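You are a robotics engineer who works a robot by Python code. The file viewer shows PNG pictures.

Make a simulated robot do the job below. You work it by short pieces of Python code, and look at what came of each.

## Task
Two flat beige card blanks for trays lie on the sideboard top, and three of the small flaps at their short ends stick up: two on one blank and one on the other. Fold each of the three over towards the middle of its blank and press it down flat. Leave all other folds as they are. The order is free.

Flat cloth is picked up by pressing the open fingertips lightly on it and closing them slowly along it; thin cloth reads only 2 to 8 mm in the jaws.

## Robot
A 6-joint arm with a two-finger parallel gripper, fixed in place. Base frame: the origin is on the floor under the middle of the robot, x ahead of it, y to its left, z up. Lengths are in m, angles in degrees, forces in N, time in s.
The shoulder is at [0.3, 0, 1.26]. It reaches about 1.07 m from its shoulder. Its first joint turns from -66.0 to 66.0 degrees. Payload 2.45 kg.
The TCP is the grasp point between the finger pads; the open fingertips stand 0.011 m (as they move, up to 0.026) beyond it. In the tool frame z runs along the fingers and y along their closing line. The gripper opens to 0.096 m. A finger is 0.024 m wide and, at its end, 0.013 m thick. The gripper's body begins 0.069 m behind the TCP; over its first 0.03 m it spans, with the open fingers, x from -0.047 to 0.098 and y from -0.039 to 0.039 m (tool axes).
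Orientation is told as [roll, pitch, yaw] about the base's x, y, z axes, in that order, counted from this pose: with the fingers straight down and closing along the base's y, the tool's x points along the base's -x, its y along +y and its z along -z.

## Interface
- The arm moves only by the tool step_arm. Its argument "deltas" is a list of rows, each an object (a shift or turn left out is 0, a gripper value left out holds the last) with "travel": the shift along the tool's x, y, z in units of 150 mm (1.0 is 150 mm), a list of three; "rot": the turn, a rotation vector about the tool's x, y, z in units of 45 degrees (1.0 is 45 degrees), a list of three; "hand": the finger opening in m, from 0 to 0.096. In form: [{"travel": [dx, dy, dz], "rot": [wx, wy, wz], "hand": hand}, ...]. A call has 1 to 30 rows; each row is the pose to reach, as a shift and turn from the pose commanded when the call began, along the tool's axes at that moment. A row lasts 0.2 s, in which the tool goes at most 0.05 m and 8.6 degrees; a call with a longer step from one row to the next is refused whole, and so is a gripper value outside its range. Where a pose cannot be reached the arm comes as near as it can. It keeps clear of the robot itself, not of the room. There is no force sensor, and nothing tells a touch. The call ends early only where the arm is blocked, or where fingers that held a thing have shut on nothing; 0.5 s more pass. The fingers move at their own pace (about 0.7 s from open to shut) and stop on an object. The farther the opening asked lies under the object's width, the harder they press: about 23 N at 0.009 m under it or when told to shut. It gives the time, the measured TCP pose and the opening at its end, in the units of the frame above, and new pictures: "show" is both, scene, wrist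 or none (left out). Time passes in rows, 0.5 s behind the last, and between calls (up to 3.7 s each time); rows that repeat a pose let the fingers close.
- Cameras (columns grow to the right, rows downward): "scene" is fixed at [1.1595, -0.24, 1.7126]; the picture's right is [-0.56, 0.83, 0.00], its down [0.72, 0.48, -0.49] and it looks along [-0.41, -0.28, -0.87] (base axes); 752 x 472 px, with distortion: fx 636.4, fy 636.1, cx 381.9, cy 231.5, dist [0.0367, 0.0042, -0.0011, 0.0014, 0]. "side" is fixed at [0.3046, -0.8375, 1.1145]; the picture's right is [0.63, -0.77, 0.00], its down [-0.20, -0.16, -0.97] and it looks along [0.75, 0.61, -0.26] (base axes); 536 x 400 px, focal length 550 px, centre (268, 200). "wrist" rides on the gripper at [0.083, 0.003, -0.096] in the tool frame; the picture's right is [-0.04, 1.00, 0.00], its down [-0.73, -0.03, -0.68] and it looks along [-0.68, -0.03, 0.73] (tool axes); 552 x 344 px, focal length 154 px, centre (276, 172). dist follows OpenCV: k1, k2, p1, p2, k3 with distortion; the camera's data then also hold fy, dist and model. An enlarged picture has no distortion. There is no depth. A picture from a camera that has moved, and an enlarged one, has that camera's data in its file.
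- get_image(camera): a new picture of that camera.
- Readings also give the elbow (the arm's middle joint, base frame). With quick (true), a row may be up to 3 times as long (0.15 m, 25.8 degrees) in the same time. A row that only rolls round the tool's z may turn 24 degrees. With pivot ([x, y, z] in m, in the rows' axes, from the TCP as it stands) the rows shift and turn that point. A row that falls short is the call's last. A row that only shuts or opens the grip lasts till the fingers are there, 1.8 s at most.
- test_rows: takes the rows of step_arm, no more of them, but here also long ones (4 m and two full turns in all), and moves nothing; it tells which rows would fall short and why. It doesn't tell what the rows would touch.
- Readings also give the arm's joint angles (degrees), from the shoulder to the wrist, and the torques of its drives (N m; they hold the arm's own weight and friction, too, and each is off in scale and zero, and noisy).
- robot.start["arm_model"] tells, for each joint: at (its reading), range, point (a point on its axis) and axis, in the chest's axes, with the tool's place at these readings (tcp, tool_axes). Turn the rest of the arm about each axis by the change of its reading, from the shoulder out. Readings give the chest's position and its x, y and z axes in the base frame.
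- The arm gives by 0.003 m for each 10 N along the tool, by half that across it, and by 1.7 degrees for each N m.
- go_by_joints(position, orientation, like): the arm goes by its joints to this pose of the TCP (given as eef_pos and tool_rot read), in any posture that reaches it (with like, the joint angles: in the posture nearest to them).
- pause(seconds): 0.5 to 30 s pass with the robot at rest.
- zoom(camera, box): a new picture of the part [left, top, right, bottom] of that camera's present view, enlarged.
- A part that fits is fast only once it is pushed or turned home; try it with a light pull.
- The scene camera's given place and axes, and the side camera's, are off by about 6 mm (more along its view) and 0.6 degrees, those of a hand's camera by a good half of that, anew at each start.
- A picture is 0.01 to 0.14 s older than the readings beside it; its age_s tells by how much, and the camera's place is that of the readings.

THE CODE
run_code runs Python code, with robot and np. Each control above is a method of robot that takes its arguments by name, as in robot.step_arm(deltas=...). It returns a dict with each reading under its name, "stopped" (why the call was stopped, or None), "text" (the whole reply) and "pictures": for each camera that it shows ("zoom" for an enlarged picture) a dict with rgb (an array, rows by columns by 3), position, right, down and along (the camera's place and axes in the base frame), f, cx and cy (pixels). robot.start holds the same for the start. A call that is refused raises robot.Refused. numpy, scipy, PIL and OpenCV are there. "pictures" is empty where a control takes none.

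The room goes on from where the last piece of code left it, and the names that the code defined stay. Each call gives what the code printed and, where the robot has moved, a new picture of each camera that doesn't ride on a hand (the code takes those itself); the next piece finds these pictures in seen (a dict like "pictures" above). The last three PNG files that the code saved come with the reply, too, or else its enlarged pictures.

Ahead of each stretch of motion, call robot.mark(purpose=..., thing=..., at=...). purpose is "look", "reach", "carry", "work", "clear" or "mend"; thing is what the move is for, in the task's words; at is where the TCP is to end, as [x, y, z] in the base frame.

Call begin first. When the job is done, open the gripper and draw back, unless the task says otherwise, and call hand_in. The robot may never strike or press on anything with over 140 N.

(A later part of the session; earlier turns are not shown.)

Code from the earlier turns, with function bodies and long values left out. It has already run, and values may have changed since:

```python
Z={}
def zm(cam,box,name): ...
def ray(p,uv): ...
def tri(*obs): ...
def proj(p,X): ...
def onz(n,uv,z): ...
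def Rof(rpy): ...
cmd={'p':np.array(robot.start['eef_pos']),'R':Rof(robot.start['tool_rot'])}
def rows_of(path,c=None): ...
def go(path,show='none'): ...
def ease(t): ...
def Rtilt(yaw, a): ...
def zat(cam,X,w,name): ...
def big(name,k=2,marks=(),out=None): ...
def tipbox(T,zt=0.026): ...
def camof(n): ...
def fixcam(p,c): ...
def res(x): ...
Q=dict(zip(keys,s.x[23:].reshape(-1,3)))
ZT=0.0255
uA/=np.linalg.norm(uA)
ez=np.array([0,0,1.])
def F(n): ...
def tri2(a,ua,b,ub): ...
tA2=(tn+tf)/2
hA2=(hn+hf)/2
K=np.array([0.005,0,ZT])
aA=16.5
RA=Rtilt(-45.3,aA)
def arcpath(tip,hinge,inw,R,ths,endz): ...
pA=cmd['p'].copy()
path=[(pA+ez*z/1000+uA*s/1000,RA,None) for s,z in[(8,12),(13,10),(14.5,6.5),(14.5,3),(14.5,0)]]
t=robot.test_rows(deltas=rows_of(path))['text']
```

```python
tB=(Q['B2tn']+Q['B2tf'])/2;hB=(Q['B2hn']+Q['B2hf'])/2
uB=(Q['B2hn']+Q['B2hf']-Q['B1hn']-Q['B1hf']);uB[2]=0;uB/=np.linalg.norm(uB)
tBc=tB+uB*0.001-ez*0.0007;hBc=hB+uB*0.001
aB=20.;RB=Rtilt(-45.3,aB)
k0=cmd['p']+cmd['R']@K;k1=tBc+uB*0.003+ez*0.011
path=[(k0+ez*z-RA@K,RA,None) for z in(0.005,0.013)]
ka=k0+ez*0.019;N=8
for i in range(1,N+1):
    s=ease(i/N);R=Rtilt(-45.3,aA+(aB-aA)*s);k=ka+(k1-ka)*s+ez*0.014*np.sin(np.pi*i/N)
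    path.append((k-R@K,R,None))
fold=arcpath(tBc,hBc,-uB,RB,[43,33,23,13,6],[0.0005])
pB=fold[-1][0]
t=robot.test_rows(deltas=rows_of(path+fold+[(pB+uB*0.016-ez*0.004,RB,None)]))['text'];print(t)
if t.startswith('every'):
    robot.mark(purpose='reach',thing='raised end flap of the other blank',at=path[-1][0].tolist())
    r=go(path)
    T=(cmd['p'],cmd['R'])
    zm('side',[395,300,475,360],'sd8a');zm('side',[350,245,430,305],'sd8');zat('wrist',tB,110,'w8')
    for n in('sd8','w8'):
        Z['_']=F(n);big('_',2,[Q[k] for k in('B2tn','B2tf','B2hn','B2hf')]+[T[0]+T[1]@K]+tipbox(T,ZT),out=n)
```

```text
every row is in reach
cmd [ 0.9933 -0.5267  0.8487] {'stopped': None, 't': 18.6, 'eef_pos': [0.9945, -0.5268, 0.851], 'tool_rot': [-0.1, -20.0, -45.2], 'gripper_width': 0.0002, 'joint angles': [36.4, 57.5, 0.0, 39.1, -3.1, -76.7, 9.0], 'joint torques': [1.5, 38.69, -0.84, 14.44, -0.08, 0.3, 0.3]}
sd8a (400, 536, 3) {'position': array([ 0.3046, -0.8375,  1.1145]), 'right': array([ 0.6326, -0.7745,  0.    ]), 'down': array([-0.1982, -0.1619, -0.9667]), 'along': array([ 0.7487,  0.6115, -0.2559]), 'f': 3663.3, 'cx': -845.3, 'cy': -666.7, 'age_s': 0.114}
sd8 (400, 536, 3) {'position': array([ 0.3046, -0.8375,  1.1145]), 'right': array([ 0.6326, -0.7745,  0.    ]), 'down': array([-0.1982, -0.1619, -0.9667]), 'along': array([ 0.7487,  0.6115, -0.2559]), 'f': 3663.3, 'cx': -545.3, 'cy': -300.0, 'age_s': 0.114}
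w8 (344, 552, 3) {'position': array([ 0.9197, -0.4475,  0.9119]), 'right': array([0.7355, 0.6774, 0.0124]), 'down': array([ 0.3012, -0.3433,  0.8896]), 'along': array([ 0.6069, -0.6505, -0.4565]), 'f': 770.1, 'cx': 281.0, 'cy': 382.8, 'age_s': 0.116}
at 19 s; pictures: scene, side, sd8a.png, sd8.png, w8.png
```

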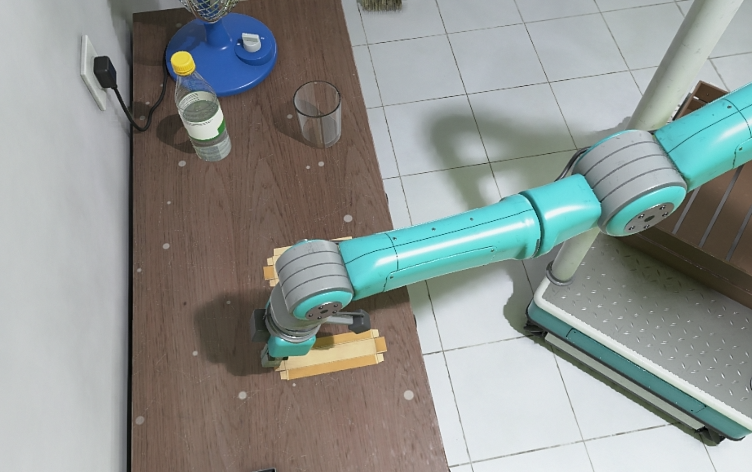

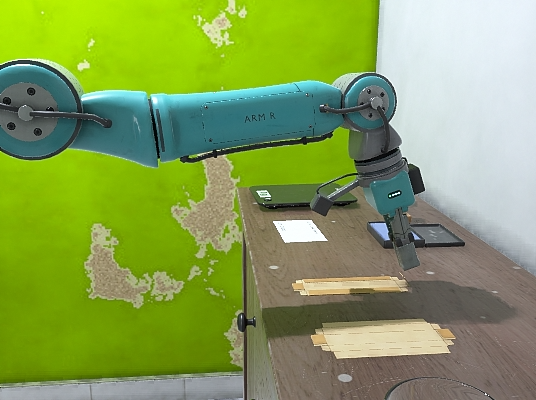

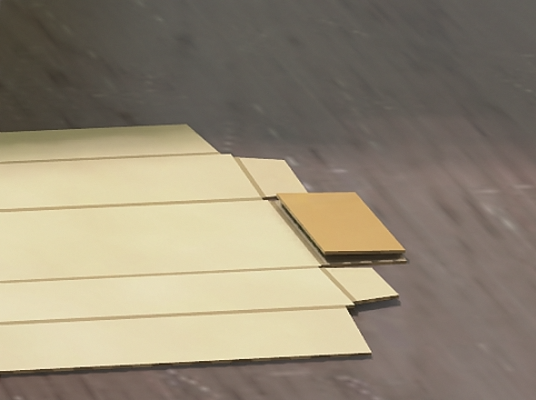

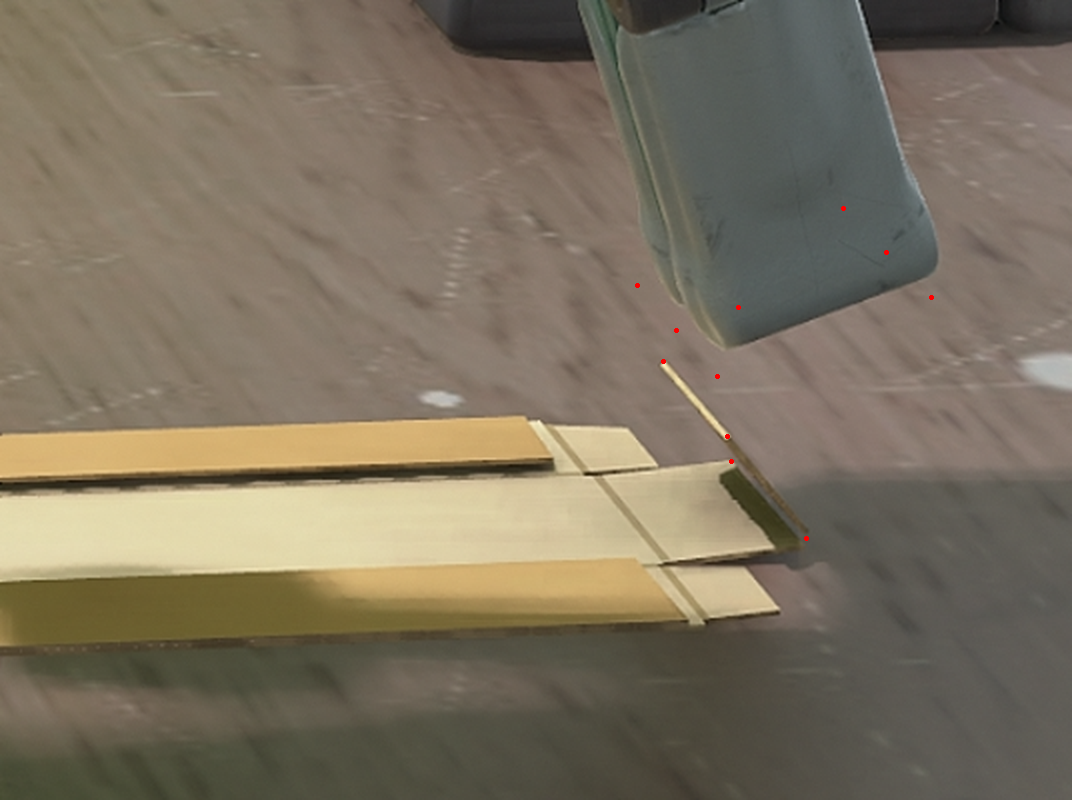

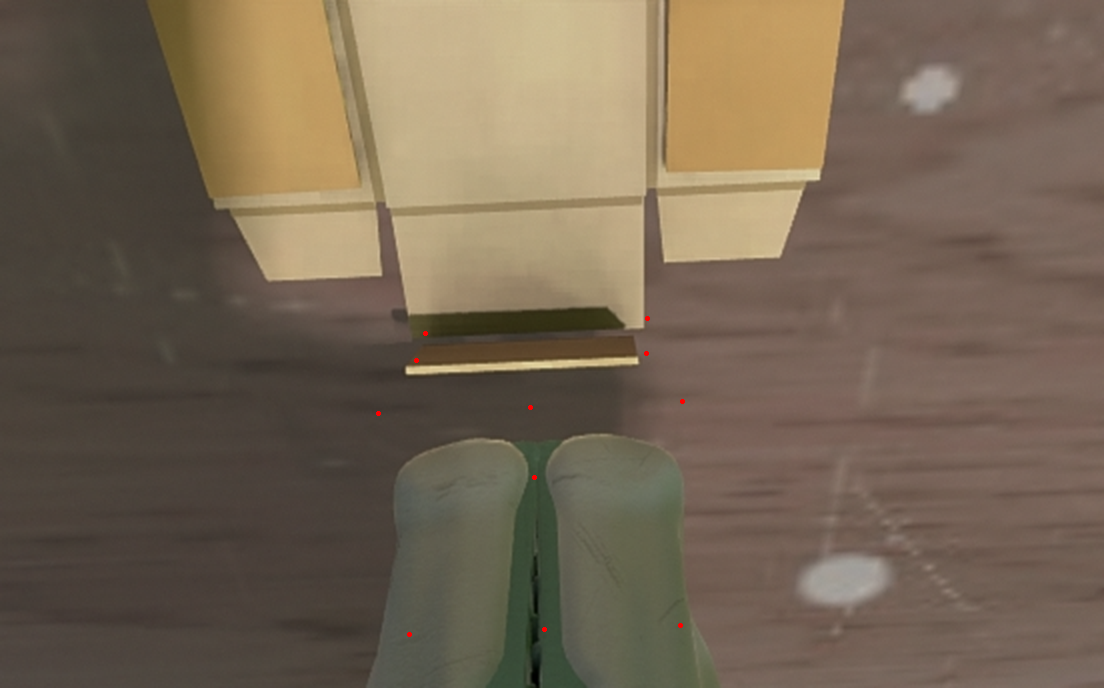

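```python
off=-uB*0.0013-ez*0.0015
fold=[(p+off,R,h) for p,R,h in arcpath(tBc,hBc,-uB,RB,[43,33,23,14,8],[])]
pB=fold[-1][0]
pr=[(pB+uB*s/1000+ez*z/1000,RB,None) for s,z in[(0,3),(1.5,7),(7,8.5),(12,7),(13.3,3.5),(13.3,0)]]
pe=pB+uB*0.0133;pe[2]=0.8232
print(pB,pe)
path=fold+pr+[(pe,RB,None)]
t=robot.test_rows(deltas=rows_of(path))['text'];print(t)
if t.startswith('every'):
    robot.mark(purpose='work',thing='raised end flap of the other blank',at=pe.tolist())
    r=go(path)
    zm('side',[350,255,430,315],'sd9');zat('wrist',tB-ez*0.01,110,'w9');big('sd9')
```

```text
[ 0.9864 -0.5198  0.8268] [ 0.9958 -0.5292  0.8232]
every row is in reach
cmd [ 0.9958 -0.5292  0.8232] {'stopped': None, 't': 21.8, 'eef_pos': [0.9973, -0.5282, 0.8291], 'tool_rot': [0.0, -20.0, -45.2], 'gripper_width': 0.0002, 'joint angles': [36.5, 58.7, 0.0, 33.8, -3.1, -72.4, 9.2], 'joint torques': [2.08, 30.32, -0.53, 10.2, -0.22, 0.36, 0.2]}
sd9 (400, 536, 3) {'position': array([ 0.3046, -0.8375,  1.1145]), 'right': array([ 0.6326, -0.7745,  0.    ]), 'down': array([-0.1982, -0.1619, -0.9667]), 'along': array([ 0.7487,  0.6115, -0.2559]), 'f': 3663.3, 'cx': -545.3, 'cy': -366.7, 'age_s': 0.101}
w9 (344, 552, 3) {'position': array([ 0.9196, -0.449 ,  0.8911]), 'right': array([0.7351, 0.6779, 0.0132]), 'down': array([ 0.3001, -0.3426,  0.8903]), 'along': array([ 0.608 , -0.6505, -0.4553]), 'f': 770.1, 'cx': 276.0, 'cy': 342.6, 'age_s': 0.136}
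at 22 s; pictures: scene, side, w9.png, sd9.png
```

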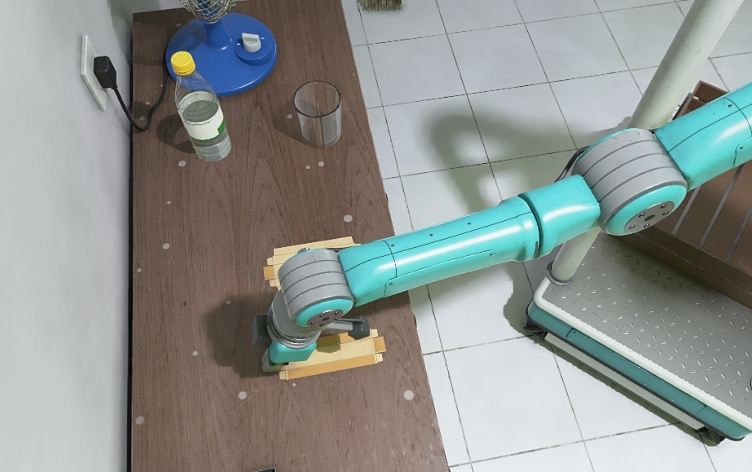

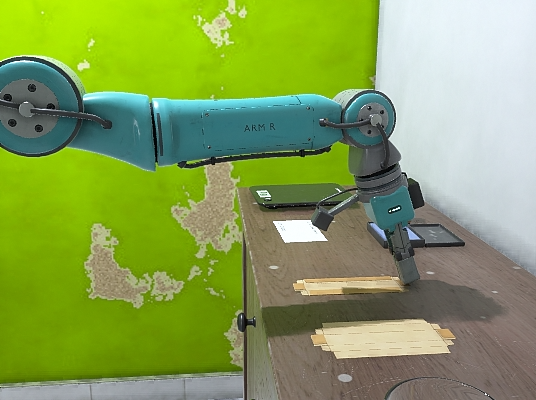

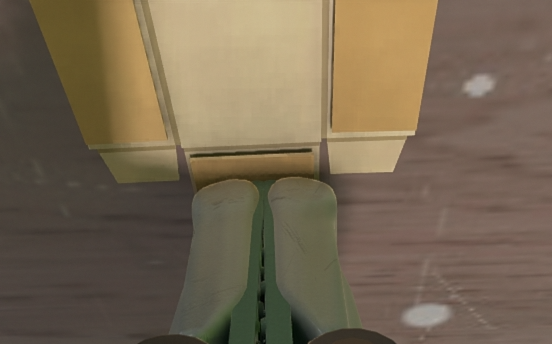

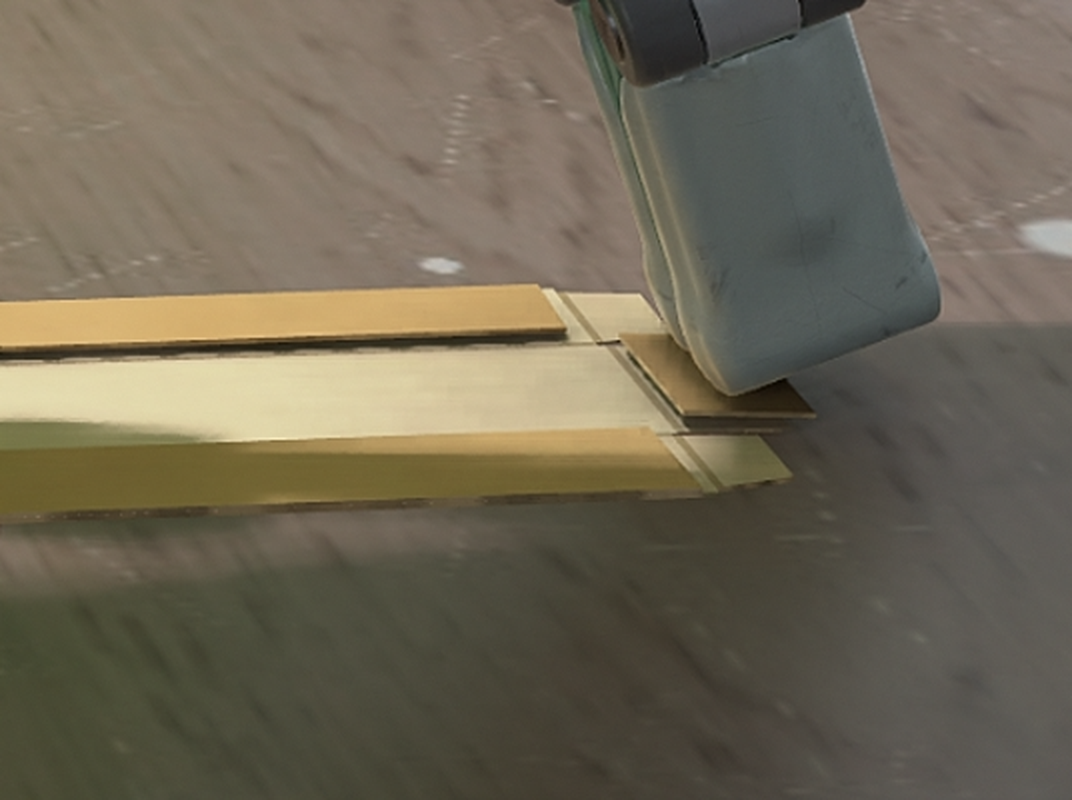

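```python
p0=cmd['p'].copy();p1=np.array([0.985,-0.375,0.94]);pc=p0+ez*0.09
path=[(p0+ez*0.005,RB,None)];pa=p0+ez*0.009;N=9
for i in range(1,N+1):
    s=ease(i/N);path.append(((1-s)**2*pa+2*s*(1-s)*pc+s*s*p1,RB,0.096 if i>=3 else None))
t=robot.test_rows(deltas=rows_of(path))['text'];print(t)
if t.startswith('every'):
    robot.mark(purpose='clear',thing='card blanks',at=p1.tolist())
    r=go(path)
    zm('side',[280,255,470,380],'sdE');zm('scene',[240,225,410,390],'scE');zm('side',[285,245,420,330],'sdE2');big('sdE');big('scE');big('sdE2')
```

```text
every row is in reach
cmd [ 0.985 -0.375  0.94 ] {'stopped': None, 't': 24.6, 'eef_pos': [0.9876, -0.3736, 0.9408], 'tool_rot': [0.1, -20.1, -45.0], 'gripper_width': 0.0959, 'joint angles': [26.9, 46.0, 0.0, 75.5, -6.2, -102.1, 15.9], 'joint torques': [1.56, 33.85, 0.62, 12.88, 0.02, 0.52, 0.35]}
sdE (400, 536, 3) {'position': array([ 0.3046, -0.8375,  1.1145]), 'right': array([ 0.6326, -0.7745,  0.    ]), 'down': array([-0.1982, -0.1619, -0.9667]), 'along': array([ 0.7487,  0.6115, -0.2559]), 'f': 1550.2, 'cx': -33.9, 'cy': -131.5, 'age_s': 0.107}
scE (472, 752, 3) {'position': array([ 1.1595, -0.24  ,  1.7126]), 'right': array([-0.5571,  0.8304,  0.    ]), 'down': array([ 0.7221,  0.4845, -0.4939]), 'along': array([-0.4101, -0.2752, -0.8695]), 'f': 1820.2, 'cx': 538.5, 'cy': 18.5, 'age_s': 0.123}
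sdE2 (400, 536, 3) {'position': array([ 0.3046, -0.8375,  1.1145]), 'right': array([ 0.6326, -0.7745,  0.    ]), 'down': array([-0.1982, -0.1619, -0.9667]), 'along': array([ 0.7487,  0.6115, -0.2559]), 'f': 2181.7, 'cx': -67.5, 'cy': -147.4, 'age_s': 0.107}
at 25 s; pictures: scene, side, sdE.png, scE.png, sdE2.png
```

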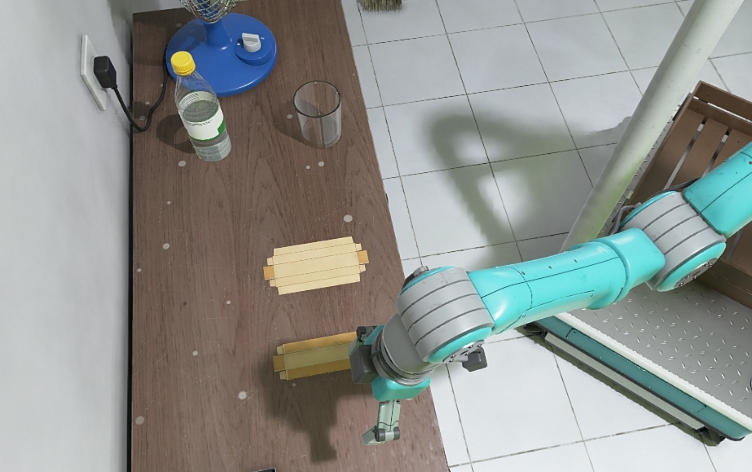

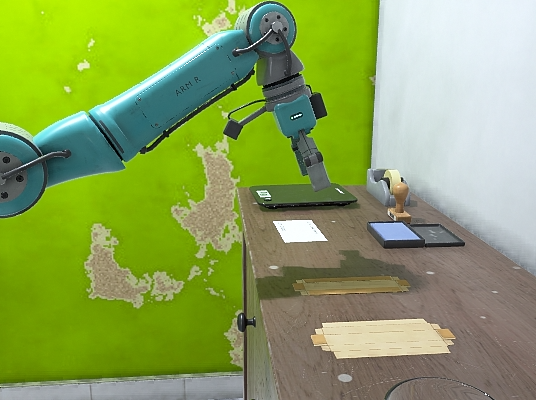

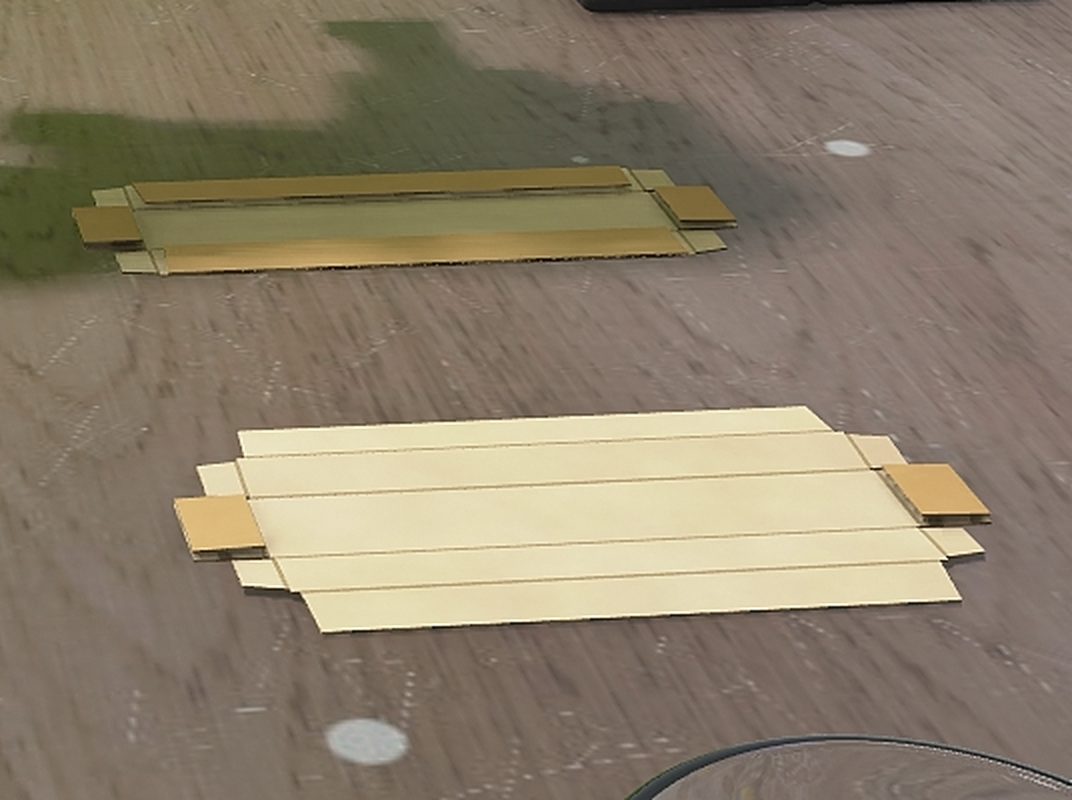

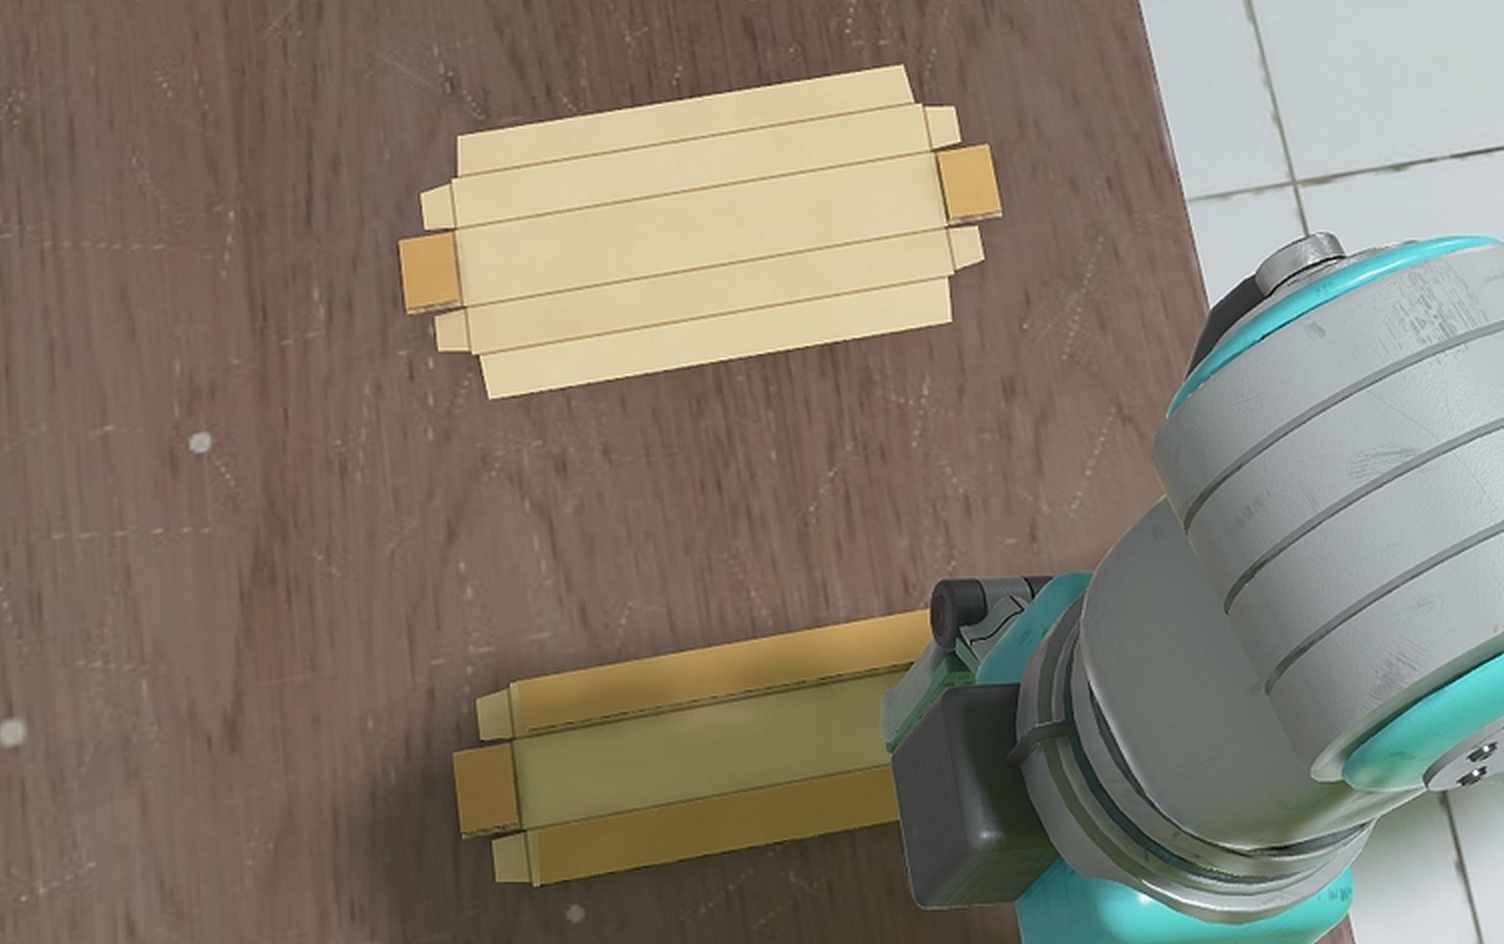

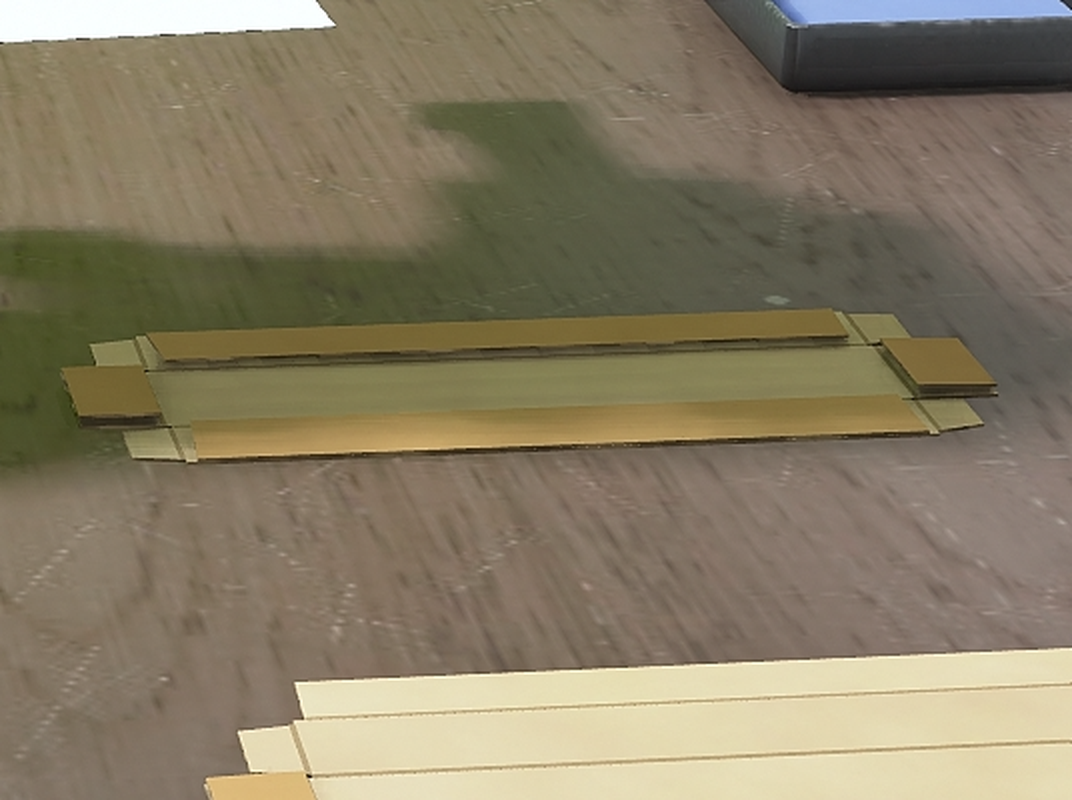

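Request:
hand_in()

```text
Handed in.
```

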